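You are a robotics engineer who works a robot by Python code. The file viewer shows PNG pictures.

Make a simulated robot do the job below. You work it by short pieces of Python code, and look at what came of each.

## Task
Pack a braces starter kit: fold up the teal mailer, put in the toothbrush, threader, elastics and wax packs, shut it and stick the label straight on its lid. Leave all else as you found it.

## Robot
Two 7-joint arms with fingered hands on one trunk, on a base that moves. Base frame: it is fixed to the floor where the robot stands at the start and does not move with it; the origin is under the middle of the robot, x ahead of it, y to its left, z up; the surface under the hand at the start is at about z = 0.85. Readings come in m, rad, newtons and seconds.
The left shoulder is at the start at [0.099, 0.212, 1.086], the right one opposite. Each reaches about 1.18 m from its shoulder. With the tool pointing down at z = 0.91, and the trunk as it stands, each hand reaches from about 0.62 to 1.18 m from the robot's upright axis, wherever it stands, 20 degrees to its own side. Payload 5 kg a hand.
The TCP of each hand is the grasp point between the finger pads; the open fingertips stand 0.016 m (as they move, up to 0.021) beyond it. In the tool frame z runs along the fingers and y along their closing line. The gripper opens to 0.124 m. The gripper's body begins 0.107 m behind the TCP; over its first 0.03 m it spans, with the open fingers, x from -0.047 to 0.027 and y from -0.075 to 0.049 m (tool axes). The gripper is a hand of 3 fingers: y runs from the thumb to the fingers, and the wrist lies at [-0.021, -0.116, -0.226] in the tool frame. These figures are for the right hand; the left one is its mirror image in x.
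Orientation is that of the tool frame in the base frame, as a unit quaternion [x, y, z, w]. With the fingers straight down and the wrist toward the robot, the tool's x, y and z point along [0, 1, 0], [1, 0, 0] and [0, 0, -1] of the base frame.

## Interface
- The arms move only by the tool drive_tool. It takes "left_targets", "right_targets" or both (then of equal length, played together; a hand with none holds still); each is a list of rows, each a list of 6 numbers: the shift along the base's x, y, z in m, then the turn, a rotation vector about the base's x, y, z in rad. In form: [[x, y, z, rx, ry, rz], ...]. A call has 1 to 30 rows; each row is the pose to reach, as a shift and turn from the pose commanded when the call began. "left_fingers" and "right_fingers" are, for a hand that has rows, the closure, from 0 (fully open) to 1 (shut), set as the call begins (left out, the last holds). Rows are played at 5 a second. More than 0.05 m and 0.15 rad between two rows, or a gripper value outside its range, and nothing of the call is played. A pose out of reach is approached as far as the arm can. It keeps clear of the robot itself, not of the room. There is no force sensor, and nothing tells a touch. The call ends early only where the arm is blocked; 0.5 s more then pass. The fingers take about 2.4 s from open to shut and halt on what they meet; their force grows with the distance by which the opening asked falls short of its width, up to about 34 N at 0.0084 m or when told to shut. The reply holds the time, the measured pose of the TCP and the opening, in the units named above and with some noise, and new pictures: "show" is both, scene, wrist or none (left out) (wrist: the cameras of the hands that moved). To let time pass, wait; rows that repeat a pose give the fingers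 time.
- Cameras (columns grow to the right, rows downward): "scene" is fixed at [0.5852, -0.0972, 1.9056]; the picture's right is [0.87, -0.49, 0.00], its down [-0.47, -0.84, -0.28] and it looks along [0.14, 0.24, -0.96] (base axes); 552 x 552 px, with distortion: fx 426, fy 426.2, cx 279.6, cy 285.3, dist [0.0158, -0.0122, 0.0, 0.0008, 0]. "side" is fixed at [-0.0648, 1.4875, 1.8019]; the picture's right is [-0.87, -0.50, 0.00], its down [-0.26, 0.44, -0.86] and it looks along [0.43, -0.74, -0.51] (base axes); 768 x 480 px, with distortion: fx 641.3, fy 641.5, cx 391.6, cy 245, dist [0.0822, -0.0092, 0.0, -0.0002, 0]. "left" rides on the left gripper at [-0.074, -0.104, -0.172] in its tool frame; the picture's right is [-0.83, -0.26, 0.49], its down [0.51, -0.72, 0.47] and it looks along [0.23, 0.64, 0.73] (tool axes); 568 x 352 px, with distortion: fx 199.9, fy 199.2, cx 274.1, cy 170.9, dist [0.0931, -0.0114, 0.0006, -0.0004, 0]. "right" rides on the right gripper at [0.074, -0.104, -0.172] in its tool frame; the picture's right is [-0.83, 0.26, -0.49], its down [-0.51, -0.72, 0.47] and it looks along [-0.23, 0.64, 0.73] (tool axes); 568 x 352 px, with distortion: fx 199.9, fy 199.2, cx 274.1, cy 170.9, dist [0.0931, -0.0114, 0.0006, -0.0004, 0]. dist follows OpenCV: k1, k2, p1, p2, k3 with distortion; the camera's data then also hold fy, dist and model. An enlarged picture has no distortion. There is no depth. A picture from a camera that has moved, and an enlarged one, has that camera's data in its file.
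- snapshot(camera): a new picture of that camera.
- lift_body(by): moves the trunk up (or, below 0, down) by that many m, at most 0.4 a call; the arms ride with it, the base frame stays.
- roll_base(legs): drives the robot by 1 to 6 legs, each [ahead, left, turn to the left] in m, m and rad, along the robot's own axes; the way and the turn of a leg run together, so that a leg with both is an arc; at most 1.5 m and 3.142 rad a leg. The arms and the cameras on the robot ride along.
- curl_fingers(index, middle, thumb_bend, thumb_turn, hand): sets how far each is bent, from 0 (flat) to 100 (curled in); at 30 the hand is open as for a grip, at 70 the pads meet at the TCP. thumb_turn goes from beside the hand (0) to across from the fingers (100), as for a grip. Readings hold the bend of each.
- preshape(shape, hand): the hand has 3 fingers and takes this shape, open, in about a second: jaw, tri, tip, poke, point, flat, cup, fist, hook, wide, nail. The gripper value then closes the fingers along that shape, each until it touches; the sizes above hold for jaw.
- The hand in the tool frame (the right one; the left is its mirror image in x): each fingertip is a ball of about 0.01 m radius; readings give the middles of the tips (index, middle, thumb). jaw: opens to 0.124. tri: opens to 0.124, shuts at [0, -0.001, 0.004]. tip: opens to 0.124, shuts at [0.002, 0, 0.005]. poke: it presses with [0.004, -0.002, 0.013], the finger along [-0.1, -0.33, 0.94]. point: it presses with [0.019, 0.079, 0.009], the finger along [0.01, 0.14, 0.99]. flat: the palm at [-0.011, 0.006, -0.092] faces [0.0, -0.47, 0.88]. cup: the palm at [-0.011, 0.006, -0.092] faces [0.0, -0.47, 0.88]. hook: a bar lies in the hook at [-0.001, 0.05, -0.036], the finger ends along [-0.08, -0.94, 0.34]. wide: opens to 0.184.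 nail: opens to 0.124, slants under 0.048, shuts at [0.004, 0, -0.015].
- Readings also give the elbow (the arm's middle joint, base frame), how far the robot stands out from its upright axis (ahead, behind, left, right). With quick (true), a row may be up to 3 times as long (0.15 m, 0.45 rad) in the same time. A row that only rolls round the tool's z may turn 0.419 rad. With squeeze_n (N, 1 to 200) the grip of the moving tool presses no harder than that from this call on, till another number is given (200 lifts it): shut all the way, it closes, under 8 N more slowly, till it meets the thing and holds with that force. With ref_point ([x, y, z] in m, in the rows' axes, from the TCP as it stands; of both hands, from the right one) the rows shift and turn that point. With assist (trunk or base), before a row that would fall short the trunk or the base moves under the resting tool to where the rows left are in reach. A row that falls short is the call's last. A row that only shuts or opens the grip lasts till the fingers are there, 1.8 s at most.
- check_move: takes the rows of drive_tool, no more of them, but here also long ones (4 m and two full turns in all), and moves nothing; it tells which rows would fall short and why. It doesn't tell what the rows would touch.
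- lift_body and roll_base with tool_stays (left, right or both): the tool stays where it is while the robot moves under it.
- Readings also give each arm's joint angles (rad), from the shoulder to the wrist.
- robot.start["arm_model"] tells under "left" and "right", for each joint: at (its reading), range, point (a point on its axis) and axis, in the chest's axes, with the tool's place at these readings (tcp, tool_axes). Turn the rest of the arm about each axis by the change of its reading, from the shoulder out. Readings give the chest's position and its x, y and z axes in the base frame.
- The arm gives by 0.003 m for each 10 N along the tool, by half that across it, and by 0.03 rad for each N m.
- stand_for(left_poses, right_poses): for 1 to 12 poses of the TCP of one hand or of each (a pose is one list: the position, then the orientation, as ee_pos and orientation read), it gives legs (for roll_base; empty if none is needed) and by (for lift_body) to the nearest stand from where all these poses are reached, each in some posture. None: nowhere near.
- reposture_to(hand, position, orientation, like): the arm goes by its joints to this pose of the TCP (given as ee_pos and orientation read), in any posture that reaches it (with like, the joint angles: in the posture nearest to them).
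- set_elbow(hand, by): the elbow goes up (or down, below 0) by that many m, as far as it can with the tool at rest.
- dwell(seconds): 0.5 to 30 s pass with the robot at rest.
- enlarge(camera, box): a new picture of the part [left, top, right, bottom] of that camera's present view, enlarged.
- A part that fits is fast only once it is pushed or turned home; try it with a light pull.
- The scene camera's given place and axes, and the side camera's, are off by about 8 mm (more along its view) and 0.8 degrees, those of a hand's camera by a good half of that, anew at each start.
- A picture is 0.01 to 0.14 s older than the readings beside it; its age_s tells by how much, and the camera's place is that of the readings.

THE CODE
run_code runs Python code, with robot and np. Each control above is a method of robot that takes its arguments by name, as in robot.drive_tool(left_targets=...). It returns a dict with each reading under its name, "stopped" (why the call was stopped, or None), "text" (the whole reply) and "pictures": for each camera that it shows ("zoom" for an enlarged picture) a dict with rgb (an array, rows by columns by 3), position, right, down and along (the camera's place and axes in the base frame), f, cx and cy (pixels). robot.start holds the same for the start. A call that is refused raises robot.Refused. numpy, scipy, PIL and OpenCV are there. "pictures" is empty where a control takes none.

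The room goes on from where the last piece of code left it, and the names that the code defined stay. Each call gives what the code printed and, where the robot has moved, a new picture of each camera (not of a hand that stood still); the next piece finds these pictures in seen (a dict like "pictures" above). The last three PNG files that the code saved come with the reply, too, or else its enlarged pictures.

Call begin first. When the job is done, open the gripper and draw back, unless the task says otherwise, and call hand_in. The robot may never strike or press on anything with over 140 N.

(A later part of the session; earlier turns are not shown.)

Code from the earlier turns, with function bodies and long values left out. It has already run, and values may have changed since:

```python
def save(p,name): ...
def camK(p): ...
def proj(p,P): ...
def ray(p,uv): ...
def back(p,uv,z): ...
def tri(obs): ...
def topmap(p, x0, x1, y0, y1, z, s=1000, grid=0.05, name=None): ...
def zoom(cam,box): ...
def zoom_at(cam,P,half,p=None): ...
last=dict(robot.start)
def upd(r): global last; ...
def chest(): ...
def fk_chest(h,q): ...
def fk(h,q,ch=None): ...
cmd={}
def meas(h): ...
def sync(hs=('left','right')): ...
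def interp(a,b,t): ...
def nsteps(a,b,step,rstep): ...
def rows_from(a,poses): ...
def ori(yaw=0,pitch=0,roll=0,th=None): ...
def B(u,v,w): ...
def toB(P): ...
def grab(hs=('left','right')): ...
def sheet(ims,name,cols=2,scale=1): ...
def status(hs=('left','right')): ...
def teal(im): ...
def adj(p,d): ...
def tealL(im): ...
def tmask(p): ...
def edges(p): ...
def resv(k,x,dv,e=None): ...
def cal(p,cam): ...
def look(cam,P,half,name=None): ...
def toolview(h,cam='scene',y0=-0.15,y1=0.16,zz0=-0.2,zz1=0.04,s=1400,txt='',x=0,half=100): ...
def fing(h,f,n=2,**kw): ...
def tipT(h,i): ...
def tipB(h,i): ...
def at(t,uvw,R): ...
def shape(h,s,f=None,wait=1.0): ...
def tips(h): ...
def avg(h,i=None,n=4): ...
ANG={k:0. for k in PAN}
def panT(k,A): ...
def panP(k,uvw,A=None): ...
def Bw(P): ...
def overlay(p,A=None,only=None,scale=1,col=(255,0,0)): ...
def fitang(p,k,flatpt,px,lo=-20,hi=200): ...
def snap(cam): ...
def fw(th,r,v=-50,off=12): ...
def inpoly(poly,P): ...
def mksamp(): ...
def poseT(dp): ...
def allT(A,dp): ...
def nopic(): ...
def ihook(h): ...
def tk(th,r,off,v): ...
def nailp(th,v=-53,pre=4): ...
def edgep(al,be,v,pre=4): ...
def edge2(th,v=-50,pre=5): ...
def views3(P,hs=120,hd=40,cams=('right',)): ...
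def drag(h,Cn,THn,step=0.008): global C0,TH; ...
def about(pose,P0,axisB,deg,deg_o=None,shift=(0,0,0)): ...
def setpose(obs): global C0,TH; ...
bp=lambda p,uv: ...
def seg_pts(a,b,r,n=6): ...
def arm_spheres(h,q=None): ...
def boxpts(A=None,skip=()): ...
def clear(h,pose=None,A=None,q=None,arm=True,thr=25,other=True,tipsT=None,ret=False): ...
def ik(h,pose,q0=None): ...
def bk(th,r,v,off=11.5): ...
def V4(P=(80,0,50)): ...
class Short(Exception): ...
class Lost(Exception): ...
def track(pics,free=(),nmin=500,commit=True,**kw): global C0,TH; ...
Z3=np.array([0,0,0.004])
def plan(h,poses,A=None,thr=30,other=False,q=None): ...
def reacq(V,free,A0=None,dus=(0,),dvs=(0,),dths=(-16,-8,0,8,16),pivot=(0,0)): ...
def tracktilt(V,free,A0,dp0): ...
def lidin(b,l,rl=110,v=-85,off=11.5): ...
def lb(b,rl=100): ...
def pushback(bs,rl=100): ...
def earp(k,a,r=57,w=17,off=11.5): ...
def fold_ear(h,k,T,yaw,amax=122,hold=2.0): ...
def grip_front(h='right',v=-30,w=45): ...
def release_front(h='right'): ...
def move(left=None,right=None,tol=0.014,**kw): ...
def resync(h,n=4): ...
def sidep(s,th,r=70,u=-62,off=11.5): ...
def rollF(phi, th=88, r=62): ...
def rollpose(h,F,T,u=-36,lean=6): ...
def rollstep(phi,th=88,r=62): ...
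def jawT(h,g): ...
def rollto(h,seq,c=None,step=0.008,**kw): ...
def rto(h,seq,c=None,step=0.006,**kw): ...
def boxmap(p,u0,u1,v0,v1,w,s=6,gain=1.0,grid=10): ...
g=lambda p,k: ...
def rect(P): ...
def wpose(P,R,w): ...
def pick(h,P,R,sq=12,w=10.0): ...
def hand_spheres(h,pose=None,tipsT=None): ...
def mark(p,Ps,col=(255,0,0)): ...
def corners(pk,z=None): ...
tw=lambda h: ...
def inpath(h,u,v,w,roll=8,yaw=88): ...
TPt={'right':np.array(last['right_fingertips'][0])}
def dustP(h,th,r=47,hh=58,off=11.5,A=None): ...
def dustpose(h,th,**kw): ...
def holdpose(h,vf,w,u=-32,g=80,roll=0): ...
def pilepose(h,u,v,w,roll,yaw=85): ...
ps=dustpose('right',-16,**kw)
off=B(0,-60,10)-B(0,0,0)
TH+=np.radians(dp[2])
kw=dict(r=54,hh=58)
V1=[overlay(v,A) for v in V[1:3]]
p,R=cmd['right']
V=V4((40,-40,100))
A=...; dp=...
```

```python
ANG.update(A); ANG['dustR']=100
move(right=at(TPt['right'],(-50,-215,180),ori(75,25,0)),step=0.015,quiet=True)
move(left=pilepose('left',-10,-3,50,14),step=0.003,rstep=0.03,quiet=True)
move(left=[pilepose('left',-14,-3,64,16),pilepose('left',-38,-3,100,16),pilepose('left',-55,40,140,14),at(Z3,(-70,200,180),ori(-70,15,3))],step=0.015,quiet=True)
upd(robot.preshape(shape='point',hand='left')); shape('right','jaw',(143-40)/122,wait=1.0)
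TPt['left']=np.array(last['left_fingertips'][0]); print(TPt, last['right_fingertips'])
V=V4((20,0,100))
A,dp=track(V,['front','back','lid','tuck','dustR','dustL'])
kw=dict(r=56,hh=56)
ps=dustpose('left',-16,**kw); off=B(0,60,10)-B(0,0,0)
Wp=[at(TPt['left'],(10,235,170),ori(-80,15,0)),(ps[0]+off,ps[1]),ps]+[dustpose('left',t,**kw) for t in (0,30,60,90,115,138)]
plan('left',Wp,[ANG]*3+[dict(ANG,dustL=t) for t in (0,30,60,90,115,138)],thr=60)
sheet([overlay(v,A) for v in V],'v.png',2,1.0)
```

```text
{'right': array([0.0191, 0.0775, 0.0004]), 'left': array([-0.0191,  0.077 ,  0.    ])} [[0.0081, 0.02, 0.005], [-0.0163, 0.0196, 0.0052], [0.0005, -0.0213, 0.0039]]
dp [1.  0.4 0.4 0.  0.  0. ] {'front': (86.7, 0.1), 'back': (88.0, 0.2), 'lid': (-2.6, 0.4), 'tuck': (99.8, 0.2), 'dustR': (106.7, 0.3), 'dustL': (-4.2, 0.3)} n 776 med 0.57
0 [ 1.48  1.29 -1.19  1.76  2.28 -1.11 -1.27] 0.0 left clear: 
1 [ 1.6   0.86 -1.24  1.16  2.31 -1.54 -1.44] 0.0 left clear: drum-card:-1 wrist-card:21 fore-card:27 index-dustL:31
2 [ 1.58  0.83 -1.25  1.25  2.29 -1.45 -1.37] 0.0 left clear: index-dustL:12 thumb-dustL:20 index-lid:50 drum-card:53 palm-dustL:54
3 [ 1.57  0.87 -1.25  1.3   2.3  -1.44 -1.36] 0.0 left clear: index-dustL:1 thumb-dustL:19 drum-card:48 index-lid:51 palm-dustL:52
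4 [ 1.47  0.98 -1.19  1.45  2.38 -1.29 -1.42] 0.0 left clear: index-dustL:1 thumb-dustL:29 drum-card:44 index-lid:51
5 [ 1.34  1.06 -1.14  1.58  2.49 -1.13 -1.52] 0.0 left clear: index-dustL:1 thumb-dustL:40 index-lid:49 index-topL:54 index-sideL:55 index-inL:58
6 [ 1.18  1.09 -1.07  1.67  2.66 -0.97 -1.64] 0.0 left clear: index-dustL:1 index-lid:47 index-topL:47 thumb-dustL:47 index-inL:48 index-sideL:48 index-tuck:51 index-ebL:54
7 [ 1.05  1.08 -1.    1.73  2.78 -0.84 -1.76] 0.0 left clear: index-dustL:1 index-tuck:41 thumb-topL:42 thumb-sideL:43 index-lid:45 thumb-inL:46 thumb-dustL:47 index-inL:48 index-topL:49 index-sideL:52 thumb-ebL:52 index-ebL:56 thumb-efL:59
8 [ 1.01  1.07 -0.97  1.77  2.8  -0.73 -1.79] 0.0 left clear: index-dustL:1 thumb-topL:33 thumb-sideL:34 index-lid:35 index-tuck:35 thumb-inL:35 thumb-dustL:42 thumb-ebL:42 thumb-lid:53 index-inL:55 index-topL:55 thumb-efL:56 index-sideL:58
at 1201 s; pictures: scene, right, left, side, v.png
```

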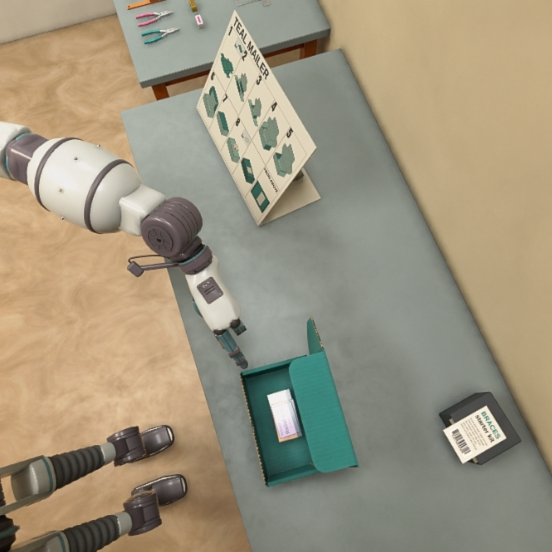

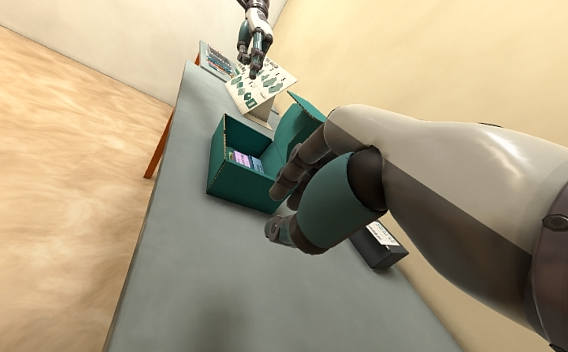

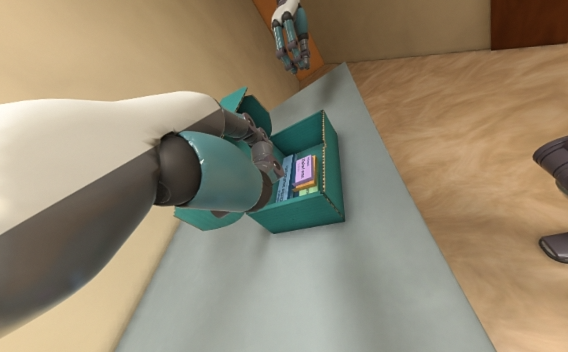

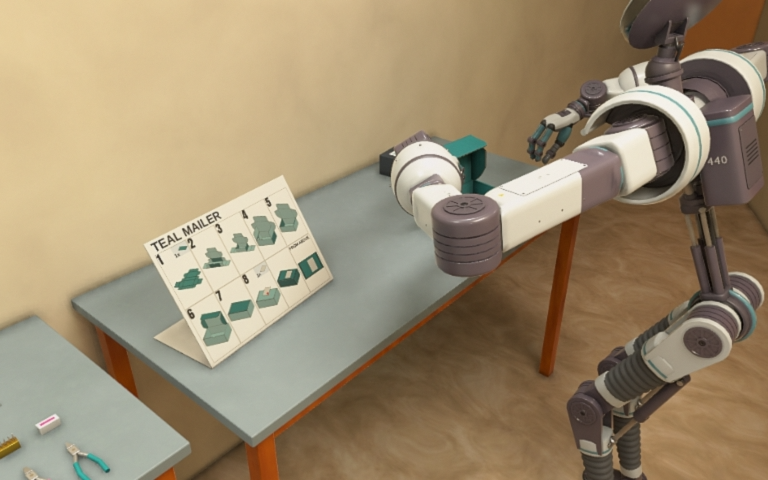

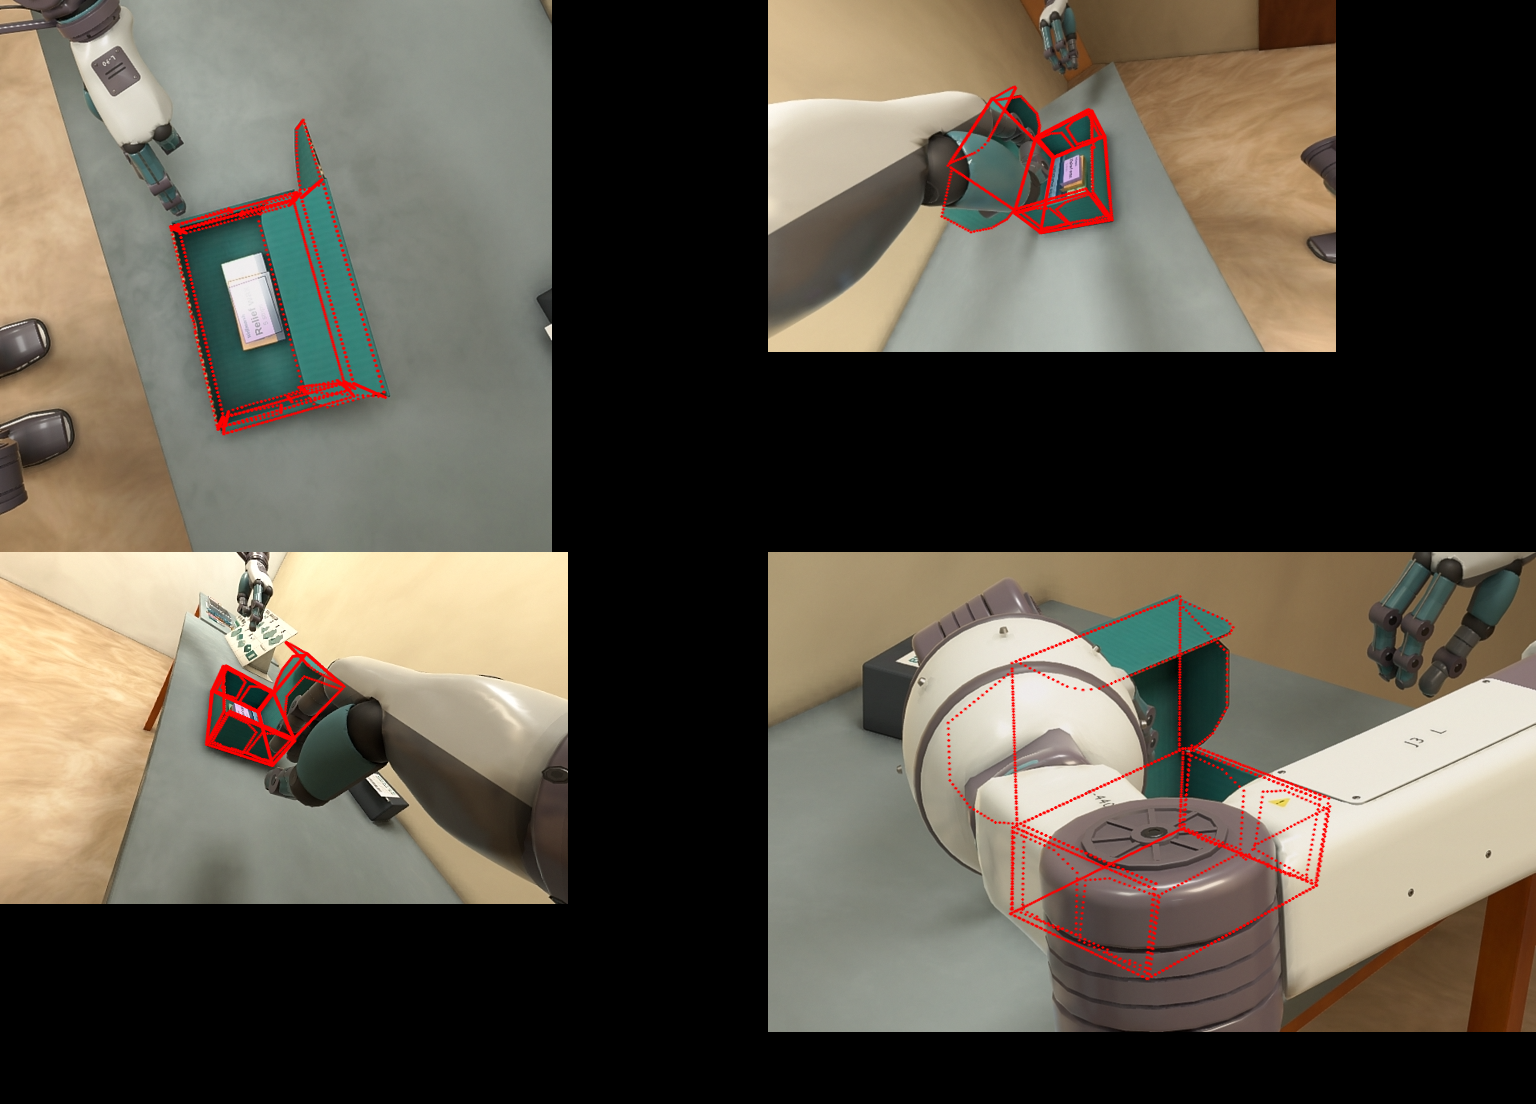

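```python
def dustpose(h,th,**kw):
    s=1 if h=='left' else -1
    yaw=np.interp(th,[0,60,135],[90,86,72]); pt=np.interp(th,[0,50,110,140],[8,18,45,48]); ro=np.interp(th,[0,60],[-9,0])
    return at(TPt[h],dustP(h,th,**kw),ori(-s*yaw,pt,s*ro))
ps=dustpose('left',-18,**kw)
WLp=[at(TPt['left'],(10,185,245),ori(-80,10,0)),(ps[0]+[0,0,0.105],ps[1]),ps]
plan('left',WLp+[dustpose('left',t,**kw) for t in (0,30,60,90)],[ANG]*3+[dict(ANG,dustL=t) for t in (0,30,60,90)],thr=75)
Wp=[pilepose('right',-55,-110,150,12),pilepose('right',-55,-20,135,16),pilepose('right',-40,-3,100,18),pilepose('right',-16,-3,64,16),pilepose('right',-10,-3,55,14),pilepose('right',-9,-3,51,9)]
plan('right',Wp,thr=20)
nopic()
```

```text
0 [ 1.64  1.25 -1.19  1.87  2.16 -1.17 -0.99] 0.0 left clear: 
1 [ 1.76  0.86 -1.25  1.37  2.18 -1.51 -1.11] 0.0 left clear: index-dustL:28 index-lid:44 index-tuck:49 thumb-dustL:62
2 [ 1.64  0.85 -1.28  1.34  2.14 -1.42 -1.22] 0.0 left clear: index-dustL:14 thumb-dustL:16 palm-dustL:48 index-lid:50 index-sideL:65 middle-dustL:65 index-back:66 index-topL:67 index-ebL:68 index-tuck:70 index-inL:71
3 [ 1.63  0.89 -1.28  1.39  2.15 -1.41 -1.21] 0.0 left clear: index-dustL:1 thumb-dustL:15 palm-dustL:45 index-lid:51 middle-dustL:58 index-sideL:63 index-topL:64 index-back:65 index-ebL:68 index-tuck:68 index-inL:70
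4 [ 1.54  1.01 -1.23  1.54  2.21 -1.27 -1.26] 0.0 left clear: index-dustL:1 thumb-dustL:26 index-lid:51 palm-dustL:55 index-topL:61 index-sideL:62 index-back:65 index-tuck:66 middle-dustL:66 index-ebL:67 index-inL:67
5 [ 1.42  1.09 -1.17  1.66  2.33 -1.09 -1.36] 0.0 left clear: index-dustL:1 thumb-dustL:37 index-lid:49 index-topL:54 index-sideL:55 index-tuck:57 index-inL:58 index-ebL:61 index-back:66 palm-dustL:70
6 [ 1.22  1.12 -1.08  1.72  2.55 -0.92 -1.53] 0.0 left clear: index-dustL:1 index-tuck:46 index-lid:47 index-topL:47 thumb-dustL:47 index-inL:48 index-sideL:48 index-ebL:54 thumb-topL:66 thumb-sideL:67 index-back:68 thumb-inL:72 index-efL:73
0 [ 1.14  0.91 -0.79  2.37  1.23 -1.26 -0.26] 0.0 right clear: 
1 [ 1.18  0.69 -0.91  2.35  0.98 -1.34 -0.15] 0.0 right clear: 
2 [ 1.14  0.66 -0.96  2.3   0.88 -1.29 -0.18] 0.0 right clear: 
3 [ 1.12  0.66 -0.97  2.21  0.9  -1.23 -0.25] 0.0 right clear: 
4 [ 1.12  0.65 -0.97  2.17  0.94 -1.22 -0.27] 0.0 right clear: wrist-tuck:18
5 [ 1.12  0.64 -0.96  2.12  1.03 -1.23 -0.28] 0.0 right clear: wrist-tuck:2 wrist-dustR:10
at 1201 s; pictures: n.png
```

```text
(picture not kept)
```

```python
move(right=Wp[:2],step=0.022,quiet=True)
move(right=Wp[2:],step=0.012,quiet=True)
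move(right=pilepose('right',-9,-3,43.5,8.5),step=0.003,hold=2,quiet=True); tips('right'); print(np.round(toB(meas('right')[0])-toB(cmd['right'][0]),1))
move(left=WLp[:2],step=0.02,quiet=True)
move(left=WLp[2],step=0.012,quiet=True)
V=V4((40,40,100))
A,dp=track(V,['back','lid','tuck','dustL'],nmin=400)
move(left=[dustpose('left',t,**kw) for t in (0,15,30,45)],step=0.005,rstep=0.05,hold=1,quiet=True); tips('left'); print(np.round(dustP('left',45,**kw)))
V=V4((40,40,100))
for d0 in (25,40):
    A,dp=track(V,['back','lid','tuck','dustL'],A0=dict(ANG,dustL=d0),commit=False)
sheet([overlay(v,A) for v in V],'v.png',2,1.0)
```

```text
right tips [[-16.0, 18.3, 49.2], [8.2, 17.4, 52.4], [-11.1, -21.7, 50.4]] bend [65.0, 63.0, 64.0, 100.0]
[-0.9  2.4  7.2]
dp [ 1.4 -1.   0.1  0.   0.   0. ] {'back': (88.2, 0.2), 'lid': (-3.1, 0.4), 'tuck': (101.2, 0.1), 'dustL': (-1.8, 0.2)} n 674 med 0.43
left tips [[53.5, 159.2, 142.8], [83.1, 261.7, 182.0], [47.8, 206.7, 160.5]] bend [28.0, 100.0, 99.0, 86.0]
[ 54. 158. 143.]
dp [ 0.5  1.  -0.3  0.   0.   0. ] {'back': (87.0, 0.5), 'lid': (2.2, 0.8), 'tuck': (97.3, 0.4), 'dustL': (28.0, 0.7)} n 437 med 0.59
dp [ 0.8 -0.3  0.2  0.   0.   0. ] {'back': (90.1, 0.3), 'lid': (-2.7, 0.5), 'tuck': (100.2, 0.3), 'dustL': (40.6, 0.4)} n 523 med 0.53
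at 1219 s; pictures: scene, right, left, side, v.png
```

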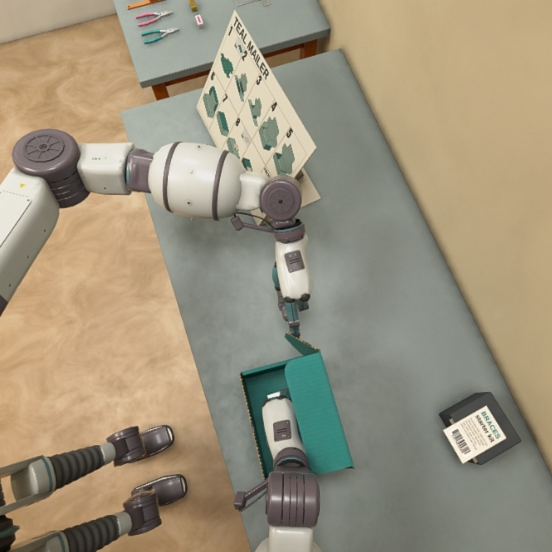

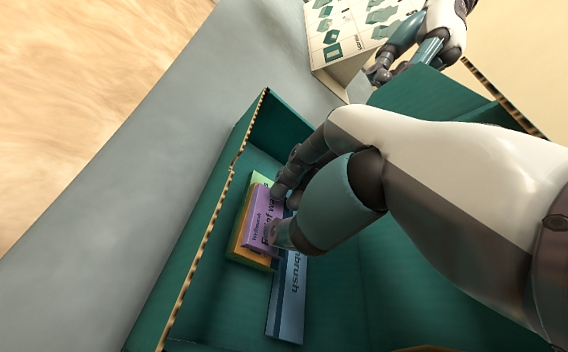

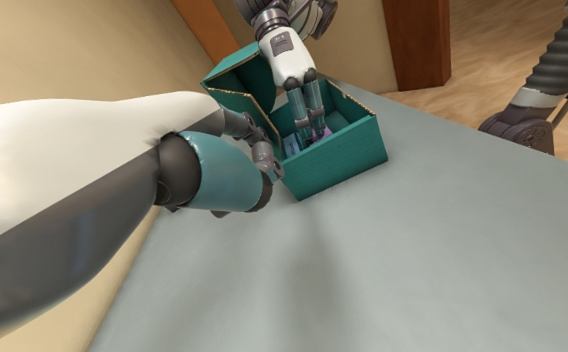

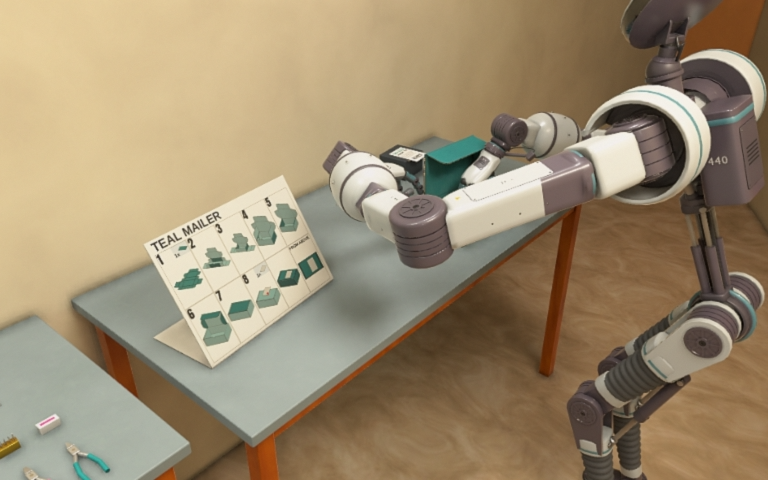

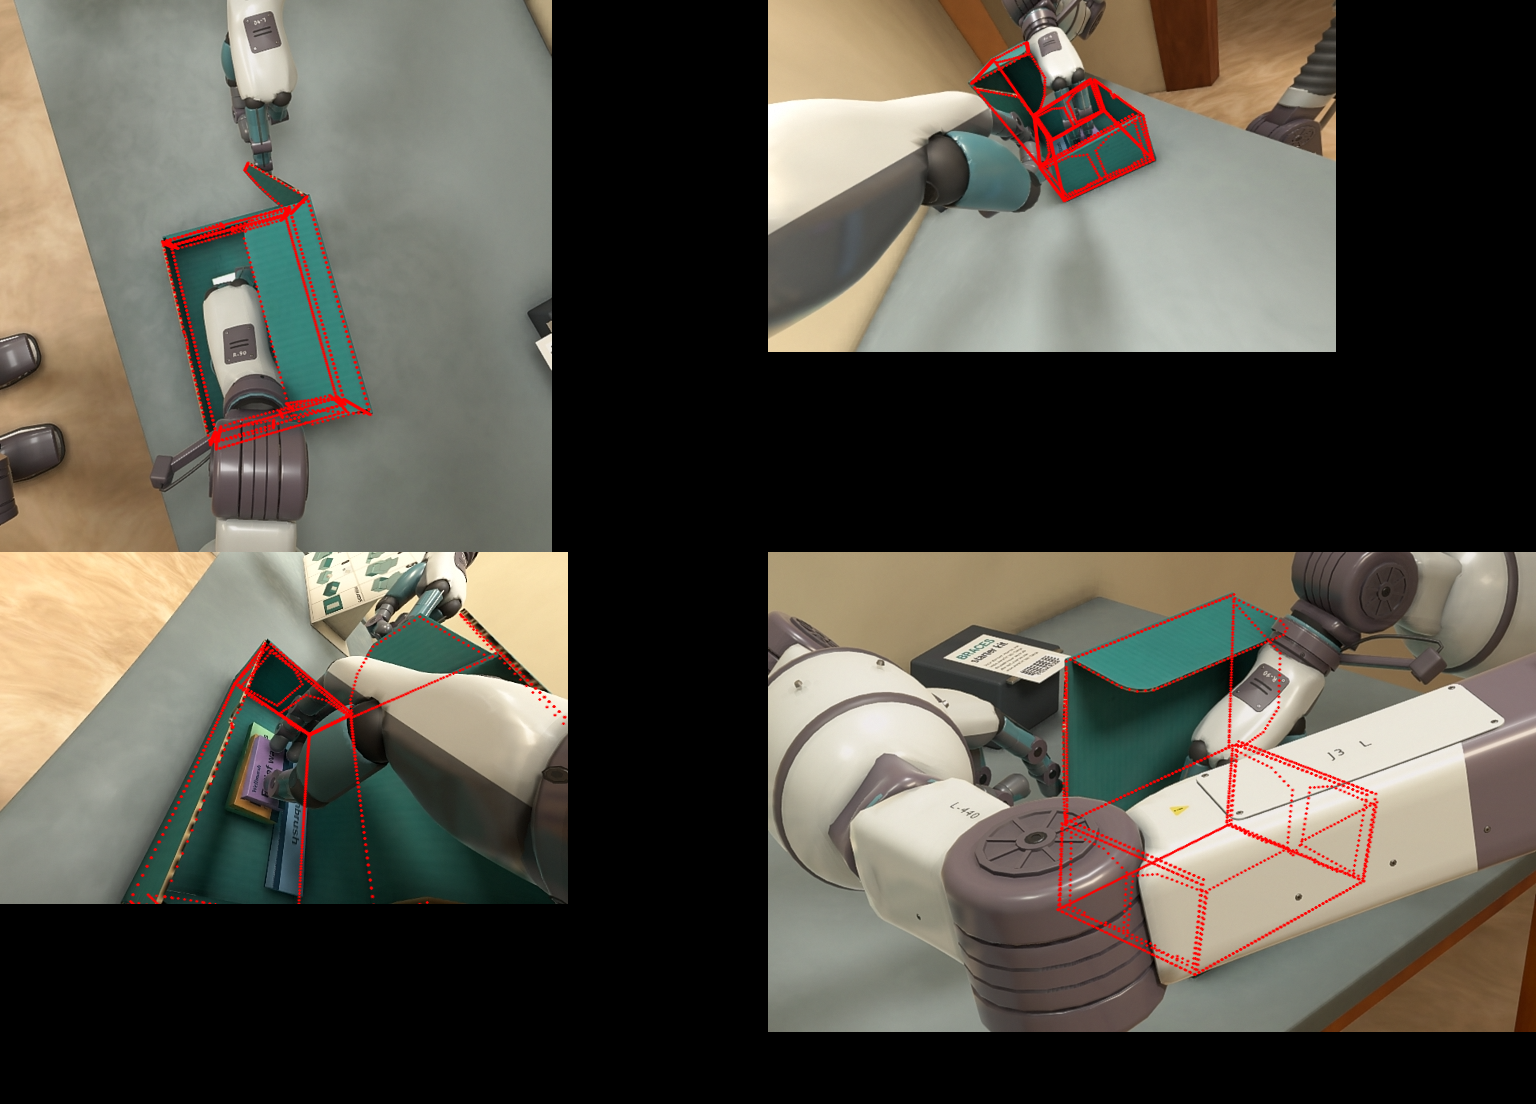

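```python
C0=B(dp[0],dp[1],0); TH+=np.radians(dp[2]); ANG.update(A)
kw=dict(r=54,hh=58)
move(left=[dustpose('left',t,**kw) for t in (60,75,90,103)],step=0.006,rstep=0.05,hold=1,quiet=True); tips('left'); print(np.round(dustP('left',103,**kw)))
V=V4((40,40,100))
A,dp=track(V,['back','lid','tuck','dustL'],A0=dict(ANG,dustL=100),commit=False)
V1=[overlay(v,A) for v in V[1:3]]
upd(robot.dwell(seconds=30))
move(left=[dustpose('left',t,**kw) for t in (85,65,45)],step=0.008,rstep=0.05,hold=1,quiet=True)
V=V4((40,40,100))
for d0 in (75,85,95):
    A,dp=track(V,['back','lid','tuck','dustL'],A0=dict(ANG,dustL=d0),commit=False)
sheet(V1+[overlay(v,A) for v in V[1:3]],'v.png',2,1.0); save(V[0],'a.png')
```

```text
left tips [[25.8, 111.8, 145.7], [34.9, 225.0, 139.2], [11.0, 160.4, 141.3]] bend [28.0, 100.0, 99.0, 86.0]
[ 26. 109. 145.]
dp [-0.9  0.5 -0.1  0.   0.   0. ] {'back': (89.0, 0.3), 'lid': (-1.2, 0.5), 'tuck': (99.7, 0.2), 'dustL': (103.5, 0.2)} n 638 med 0.39
dp [-0.5  0.3 -0.4  0.   0.   0. ] {'back': (89.5, 0.4), 'lid': (-2.3, 0.6), 'tuck': (100.4, 0.3), 'dustL': (81.0, 0.3)} n 549 med 0.54
dp [-0.5  0.1 -0.4  0.   0.   0. ] {'back': (89.6, 0.4), 'lid': (-2.5, 0.6), 'tuck': (100.5, 0.3), 'dustL': (80.9, 0.3)} n 544 med 0.52
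dp [-0.5  0.2 -0.5  0.   0.   0. ] {'back': (89.6, 0.4), 'lid': (-2.6, 0.6), 'tuck': (100.5, 0.3), 'dustL': (80.9, 0.3)} n 547 med 0.54
at 1256 s; pictures: scene, left, side, v.png, a.png
```

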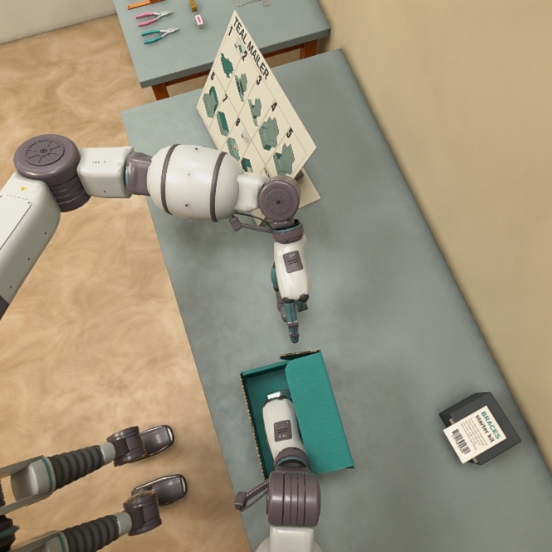

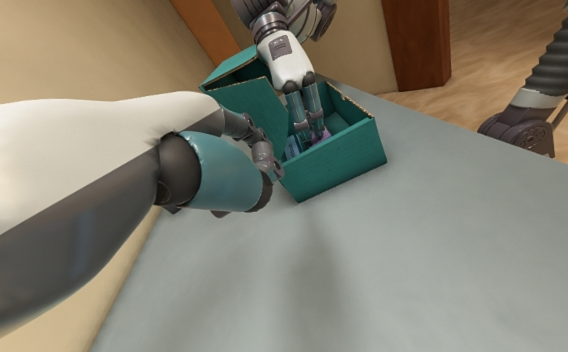

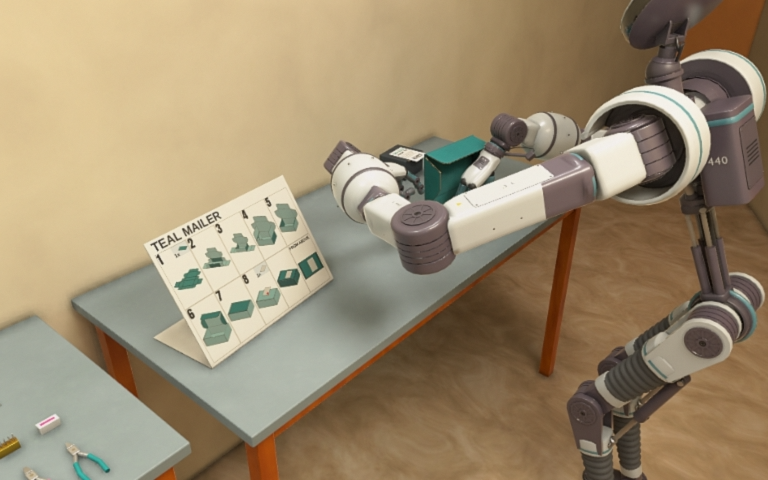

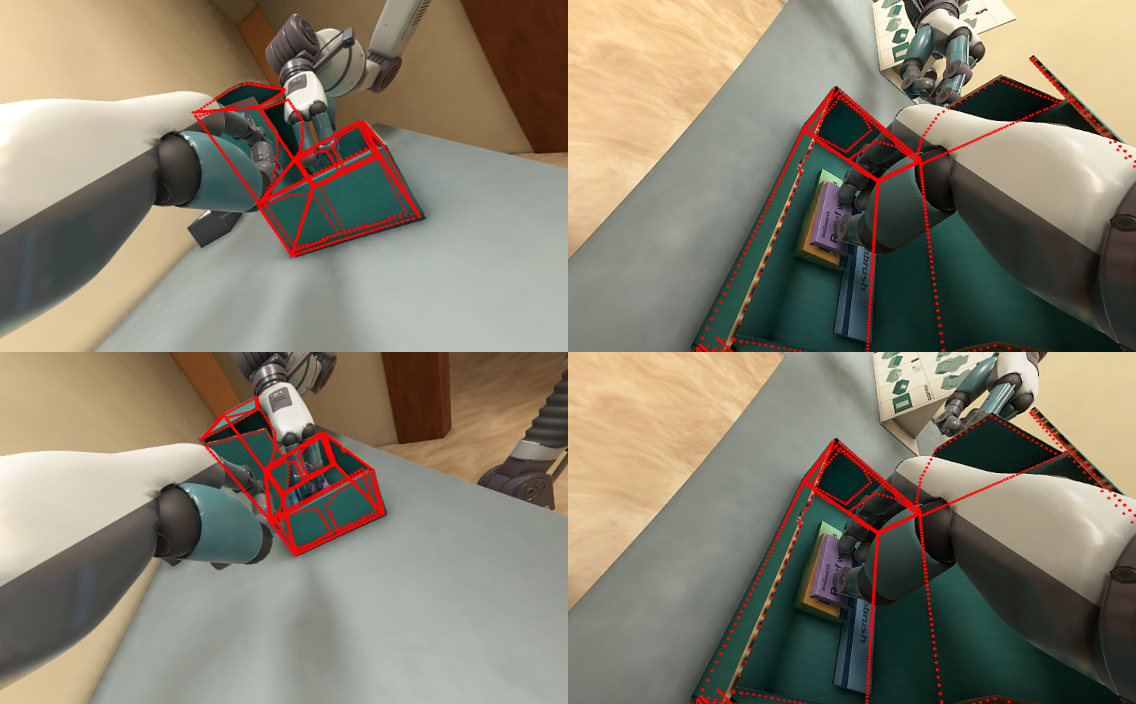

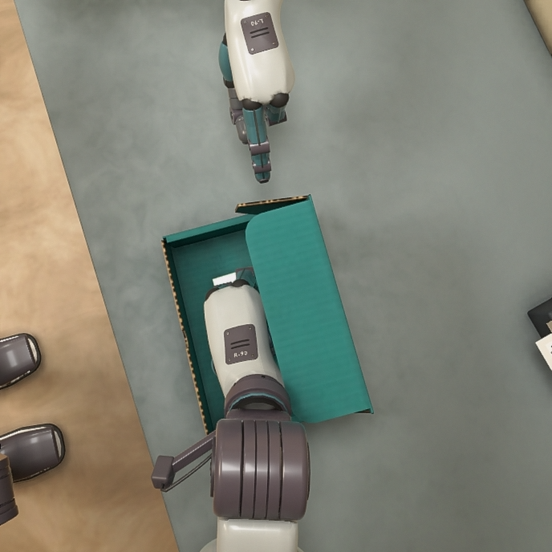

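```python
C0=B(dp[0],dp[1],0); TH+=np.radians(dp[2]); ANG.update(A)
move(right=pilepose('right',-10,-3,54,13),step=0.003,rstep=0.03,quiet=True)
move(right=[pilepose('right',-15,-3,66,16),pilepose('right',-40,-3,100,18),pilepose('right',-58,-20,140,16),at(Z3,(-70,-60,200),ori(55,5,-5))],step=0.015,quiet=True)
move(left=at(TPt['left'],(0,190,165),ori(-78,25,0)),step=0.015,quiet=True)
def cradle(lam,al=111,df=35,dt=40,uh=77.0,v=-5,out=0,yaw=0):
    l=np.radians(lam); a=np.radians(al); H=np.array([uh,84.5]); d=lambda x:np.array([-np.sin(x),np.cos(x)]); n=lambda x:np.array([np.cos(x),np.sin(x)])
    Rg=H+147.3*d(l); F=Rg-df*d(l)+11.5*n(l); T=Rg+dt*d(l+a)+11.5*n(l+a)
    g=np.linalg.norm(F-T); pt=np.degrees(np.arctan2(*(F-T)[::-1])); M=(F+T)/2; R=ori(yaw,pt,0)
    p=at(np.array([0,0,0.004]),(M[0],v,M[1]),R)
    return (p[0]-R.apply([0,0,out/1000]),R),g,pt,F,T
for lam in (-3,15,30,45,60,68):
    ps,g,pt,F,T=cradle(lam); q,e,er=ik('right',ps); print(lam,round(g),round(pt),np.round(F),np.round(T),np.round(q,2),round(e,1),end=' '); clear('right',ps,dict(ANG,back=90,lid=lam,tuck=111),q=q,thr=15,tipsT=jawT('right',g))
V=V4((20,0,100))
A,dp=track(V,['front','back','lid','tuck','dustR','dustL'])
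Wp=[at(Z3,(-40,-20,270),ori(20,-10,0)),cradle(-3,out=70)[0],cradle(-3,out=10)[0]]+[cradle(l)[0] for l in (15,30,45,68)]
print(robot.check_move(right_targets=rows_from(cmd['right'],Wp))['text'])
sheet([overlay(v,A) for v in V],'v.png',2,1.0)
```

```text
-3 62 -34 [ 94. 196.] [ 43. 230.] [ 1.59  0.41 -1.01  1.73  1.21 -1.99  1.22] 0.0 right clear: thumb-tuck:-2 index-lid:-1 middle-lid:-1
15 62 -16 [ 59. 196.] [ -0. 213.] [ 1.52  0.45 -1.02  2.05  0.93 -1.99  1.34] 0.0 right clear: thumb-tuck:-2 index-lid:-1 middle-lid:-1
30 62 -1 [ 31. 188.] [-31. 188.] [ 1.48  0.48 -1.12  2.25  0.65 -1.99  1.42] 0.0 right clear: index-lid:-1 middle-lid:-1 thumb-tuck:-1
45 62 14 [  6. 172.] [-54. 157.] [ 0.81  0.11 -0.74  2.4  -0.32 -1.99  0.64] 0.0 right clear: index-lid:-1 middle-lid:-1 thumb-tuck:-1
60 62 29 [-15. 151.] [-68. 120.] [ 0.97  0.41 -1.16  2.44 -0.44 -1.89  1.09] 0.0 right clear: thumb-tuck:-1 index-lid:0 middle-lid:0
68 62 37 [-23. 137.] [-72. 100.] [ 0.88  0.44 -1.23  2.42 -0.67 -1.77  1.11] 0.0 right clear: thumb-tuck:-1 index-lid:0 middle-lid:0 thumb-front:7
dp [-3.4  0.9 -0.3  0.   0.   0. ] {'front': (88.7, 0.2), 'back': (87.1, 0.3), 'lid': (0.1, 0.4), 'tuck': (99.9, 0.2), 'dustR': (105.9, 0.3), 'dustL': (81.8, 0.2)} n 698 med 0.5
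every row is in reach
right fingertips at the last pose, as now bent (base frame): [[0.573, -0.113, 0.98], [0.566, -0.136, 0.98], [0.54, -0.112, 0.957]]
at 1262 s; pictures: scene, right, left, side, v.png
```

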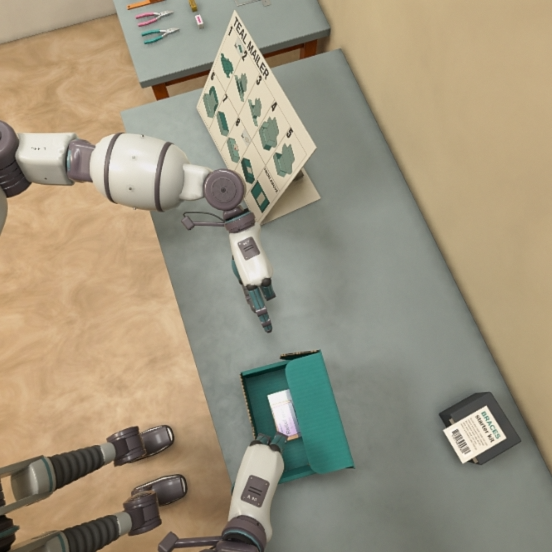

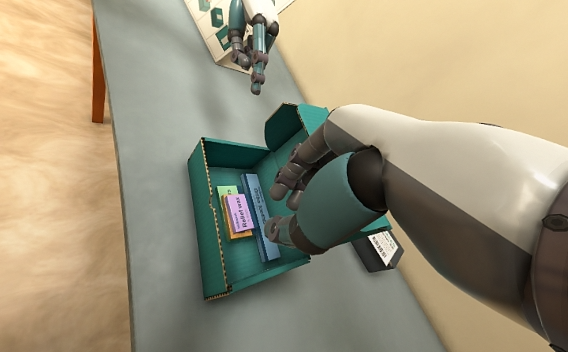

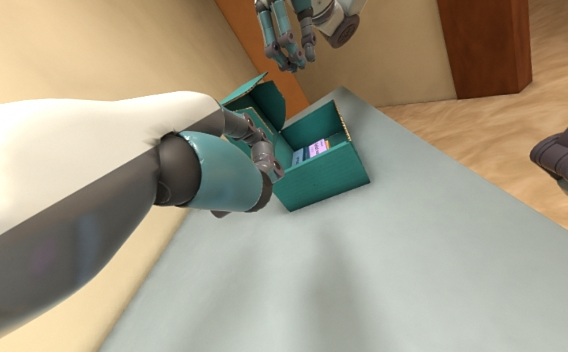

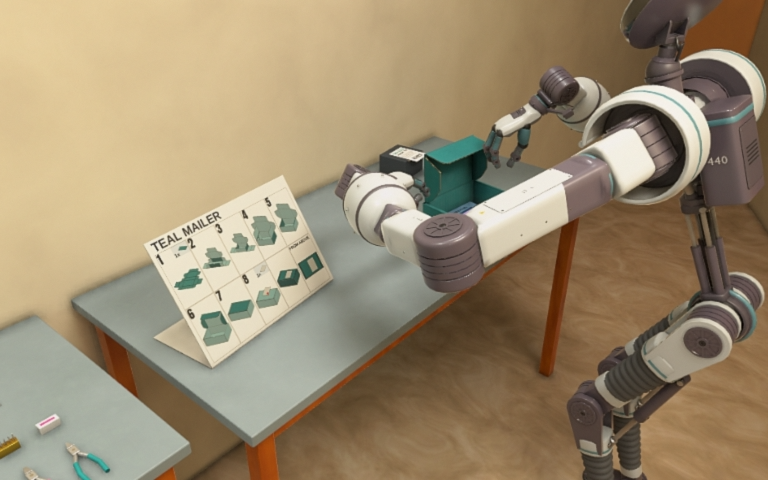

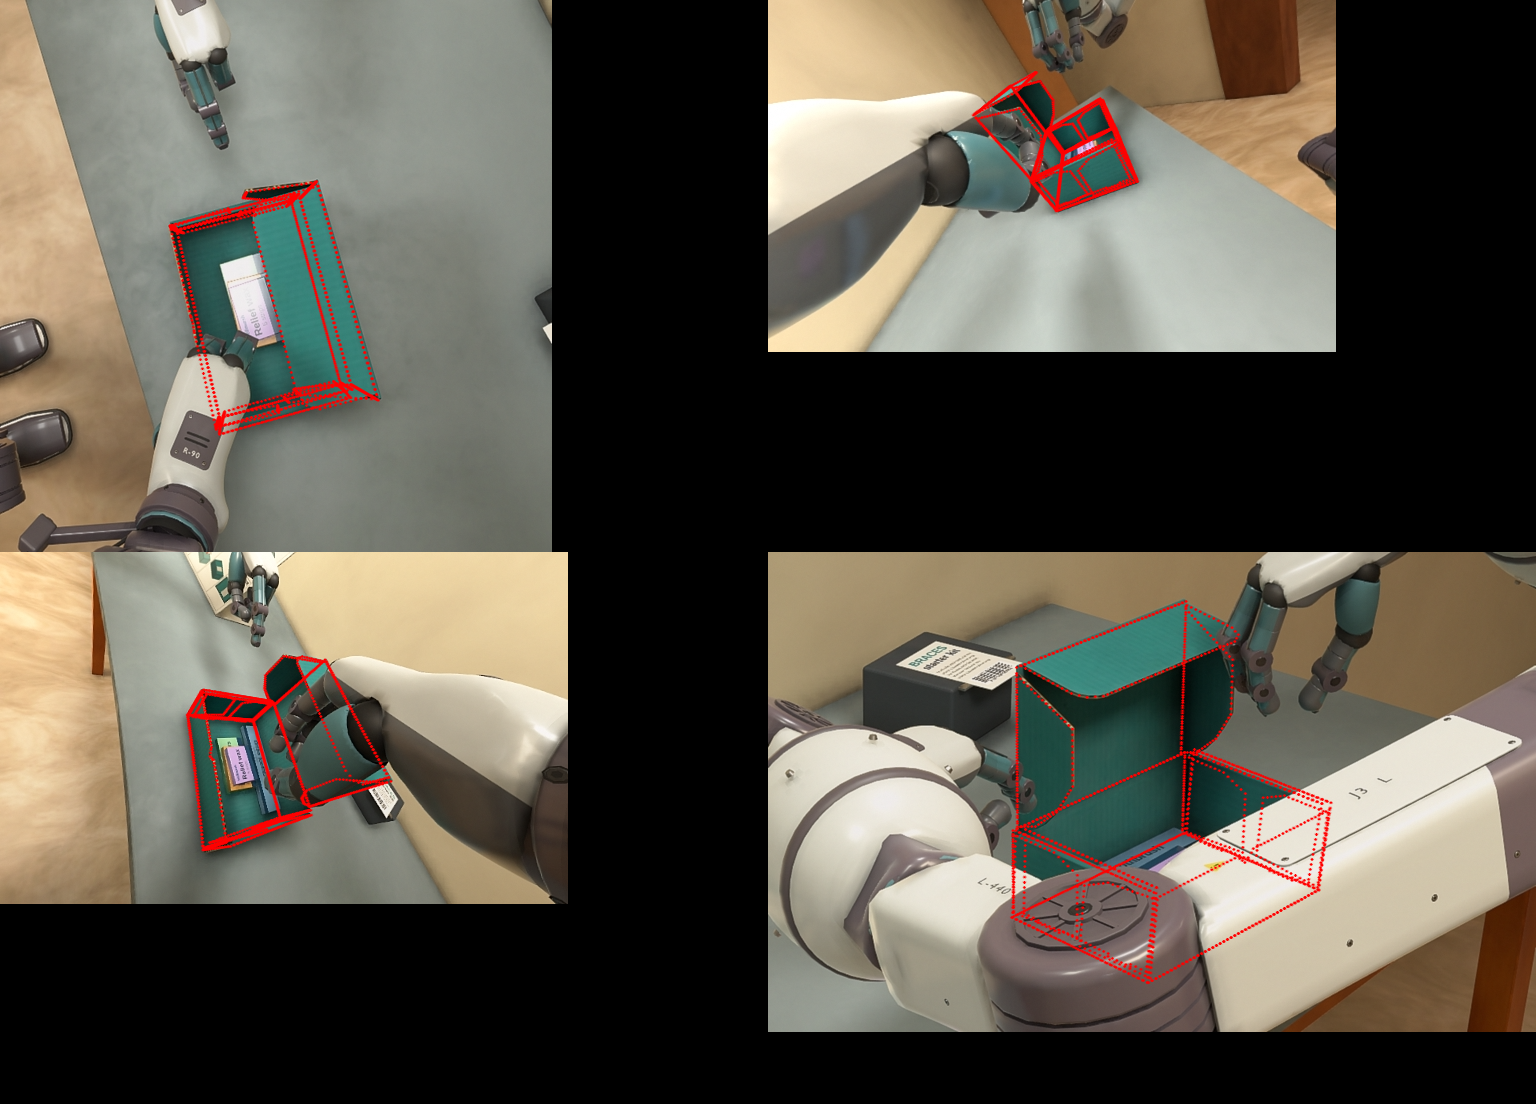

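```python
r=upd(robot.roll_base(legs=[[-0.15,0,0]],tool_stays='both')); print(r['stopped'], last['robot x, y, heading'])
resync('left',2); resync('right',2)
V=V4((20,0,100))
A,dp=track(V,['front','back','lid','tuck','dustR','dustL'])
lam0=ANG['back']+ANG['lid']-90; uh0=78.3-83*np.sin(np.radians(ANG['back']-90)); print(lam0,uh0)
cr=lambda l,**k:cradle(l,**{'uh':np.interp(l,[0,12],[uh0,77]),**k})
Wp=[at(Z3,(-30,-20,275),ori(20,-10,0)),cr(lam0,out=60)[0],cr(lam0,out=14)[0]]
plan('right',Wp+[cr(l)[0] for l in (15,30,45,68)],[ANG]*3+[dict(ANG,back=90,lid=l,tuck=111) for l in (15,30,45,68)],thr=20,other=True)
move(right=Wp[:2],rf=(143-62)/122,step=0.022,rstep=0.1,quiet=True)
move(right=Wp[2],step=0.008,hold=1,quiet=True); tips('right')
V=V4((20,0,120))
sheet([overlay(v) for v in V],'v.png',2,1.0)
```

```text
None [-0.1173, -0.0148, -0.18]
dp [-0.9  0.3  0.3  0.   0.   0. ] {'front': (89.6, 0.2), 'back': (86.5, 0.3), 'lid': (0.7, 0.5), 'tuck': (99.2, 0.2), 'dustR': (105.1, 0.4), 'dustL': (82.0, 0.2)} n 789 med 0.67
-2.798050141407458 83.30862925187984
0 [ 1.53  0.39 -0.83  1.88  0.88 -1.9   0.79] 0.0 right clear: 
1 [ 1.72  0.14 -0.84  1.07  0.93 -1.98  0.76] 0.0 right clear: 
2 [ 1.64  0.18 -0.84  1.2   0.92 -1.98  0.82] 0.0 right clear: thumb-tuck:-6 index-lid:-3 middle-lid:-2 index-tuck:7 middle-tuck:9 thumb-lid:13
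3 [ 1.5   0.3  -0.88  1.65  0.75 -1.92  1.  ] 0.0 right clear: index-lid:-9 middle-lid:-9 thumb-tuck:-9 index-tuck:8 middle-tuck:9 thumb-lid:16
4 [ 1.43  0.38 -0.96  1.91  0.53 -1.85  1.1 ] 0.0 right clear: index-lid:-10 middle-lid:-9 thumb-tuck:-9 index-tuck:8 middle-tuck:9 thumb-lid:16
5 [ 1.36  0.44 -1.08  2.09  0.24 -1.77  1.2 ] 0.0 right clear: index-lid:-10 middle-lid:-9 thumb-tuck:-9 index-tuck:8 middle-tuck:9 thumb-lid:16
6 [ 1.25  0.51 -1.33  2.17 -0.33 -1.66  1.37] 0.0 right clear: index-lid:-10 middle-lid:-9 thumb-tuck:-8 index-tuck:8 middle-tuck:9 thumb-front:14 thumb-lid:16
right tips [[108.3, 3.1, 206.6], [108.5, -22.1, 206.9], [56.1, -5.5, 242.8]] bend [57.0, 56.0, 58.0, 100.0]
at 1273 s; pictures: scene, right, side, v.png
```

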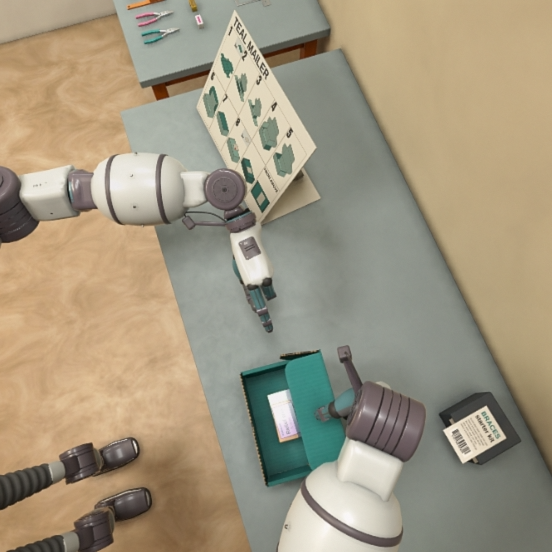

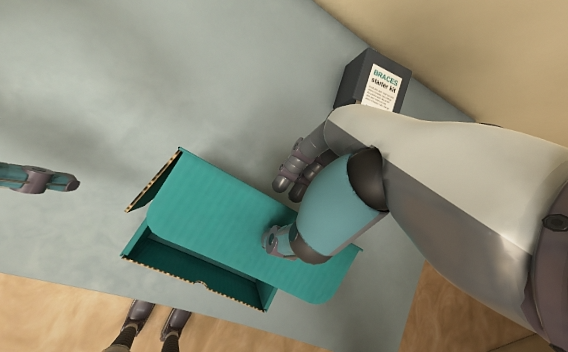

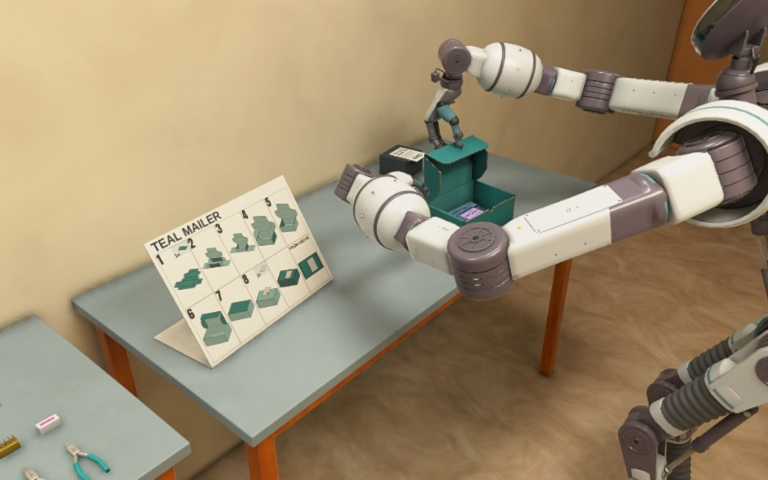

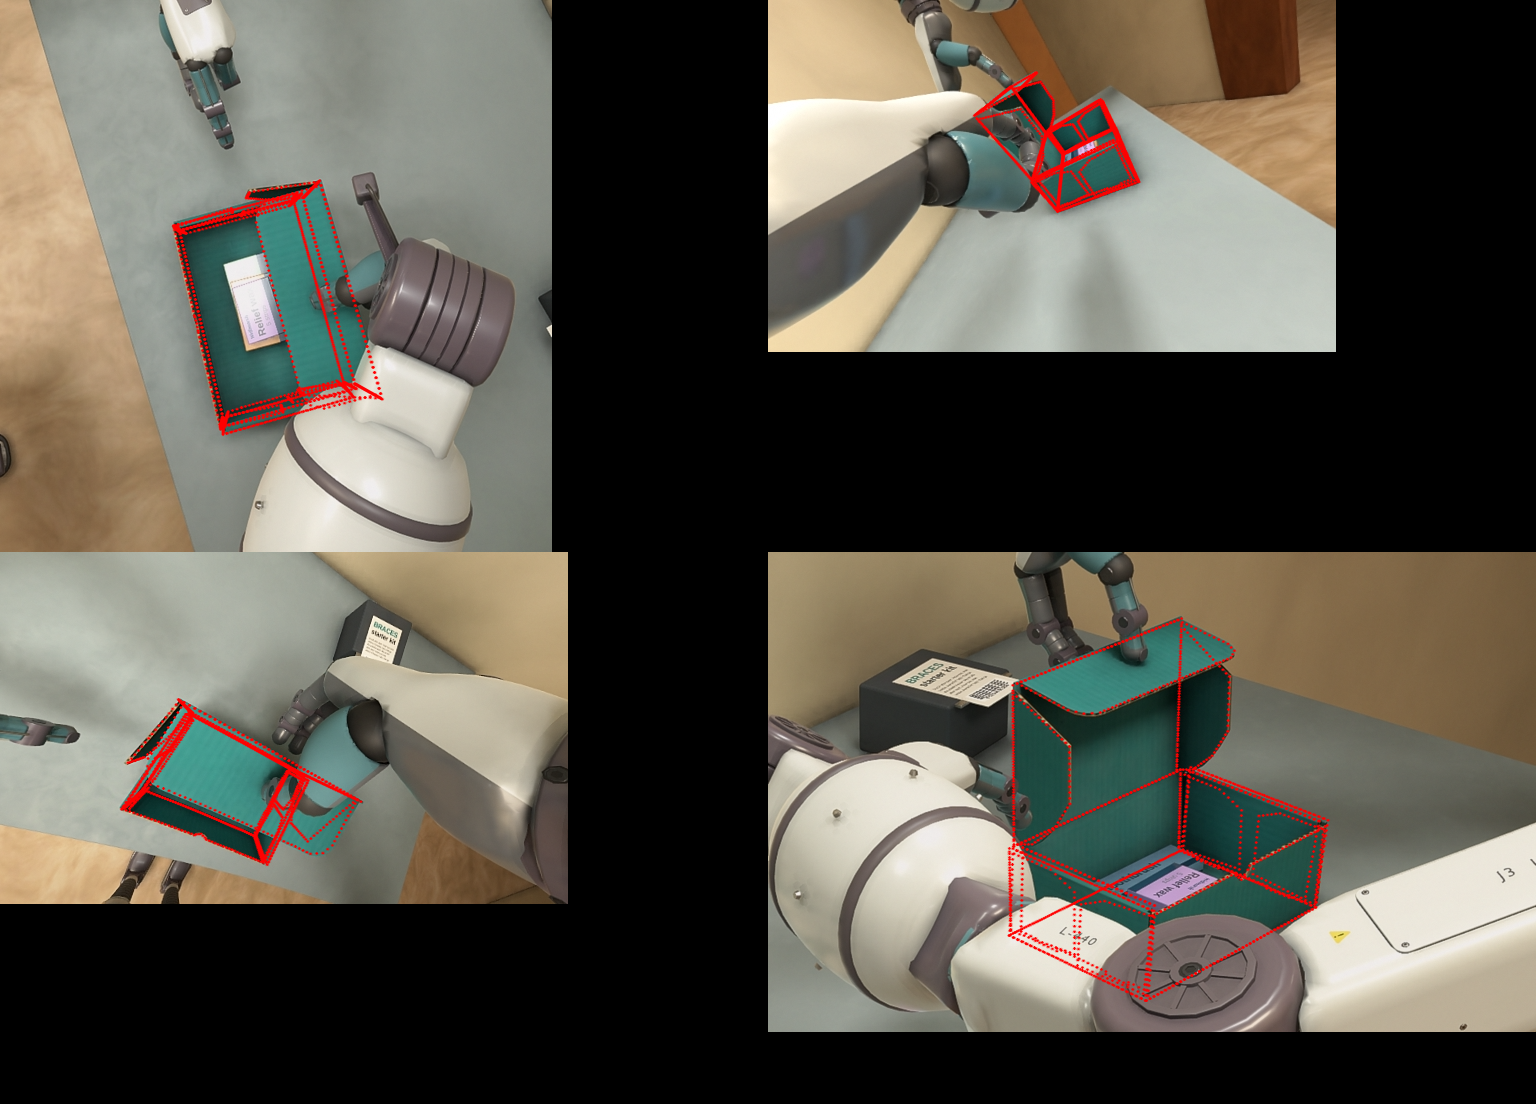

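```python
move(right=cr(lam0)[0],step=0.004,hold=1,quiet=True); tips('right'); print(np.round(cr(lam0)[3:]))
move(right=[cr(l)[0] for l in (4,10,16,22)],step=0.005,rstep=0.05,hold=1,quiet=True); tips('right'); print(np.round(cr(22)[3:]), np.round(toB(meas('right')[0])-toB(cmd['right'][0]),1))
V=V4((20,0,120))
A,dp=track(V,['front','back','lid','tuck','dustR','dustL'],A0=dict(ANG,back=91,lid=20,tuck=110,dustL=86),commit=False)
sheet([overlay(v,A) for v in V],'v.png',2,1.0)
z=look('side',B(55,112,100),20); z2=look('scene',B(45,112,100),25); sheet([z,z2],'a.png',2,1.0)
```

```text
right tips [[99.3, 5.4, 195.3], [99.5, -19.8, 195.7], [46.7, -2.9, 231.8]] bend [57.0, 56.0, 56.0, 100.0]
[[100. 196.]
 [ 49. 230.]]
right tips [[46.4, 4.8, 191.7], [46.5, -20.4, 192.0], [-14.7, -3.9, 203.2]] bend [56.0, 56.0, 56.0, 100.0]
[[ 46. 193.]
 [-15. 202.]] [ 1.   1.4 -0.2]
dp [-1.3 -0.3 -0.1  0.   0.   0. ] {'front': (89.7, 0.1), 'back': (94.9, 0.4), 'lid': (12.1, 0.6), 'tuck': (114.0, 0.3), 'dustR': (106.4, 0.5), 'dustL': (80.4, 0.3)} n 637 med 0.49
at 1277 s; pictures: scene, right, side, v.png, a.png
```

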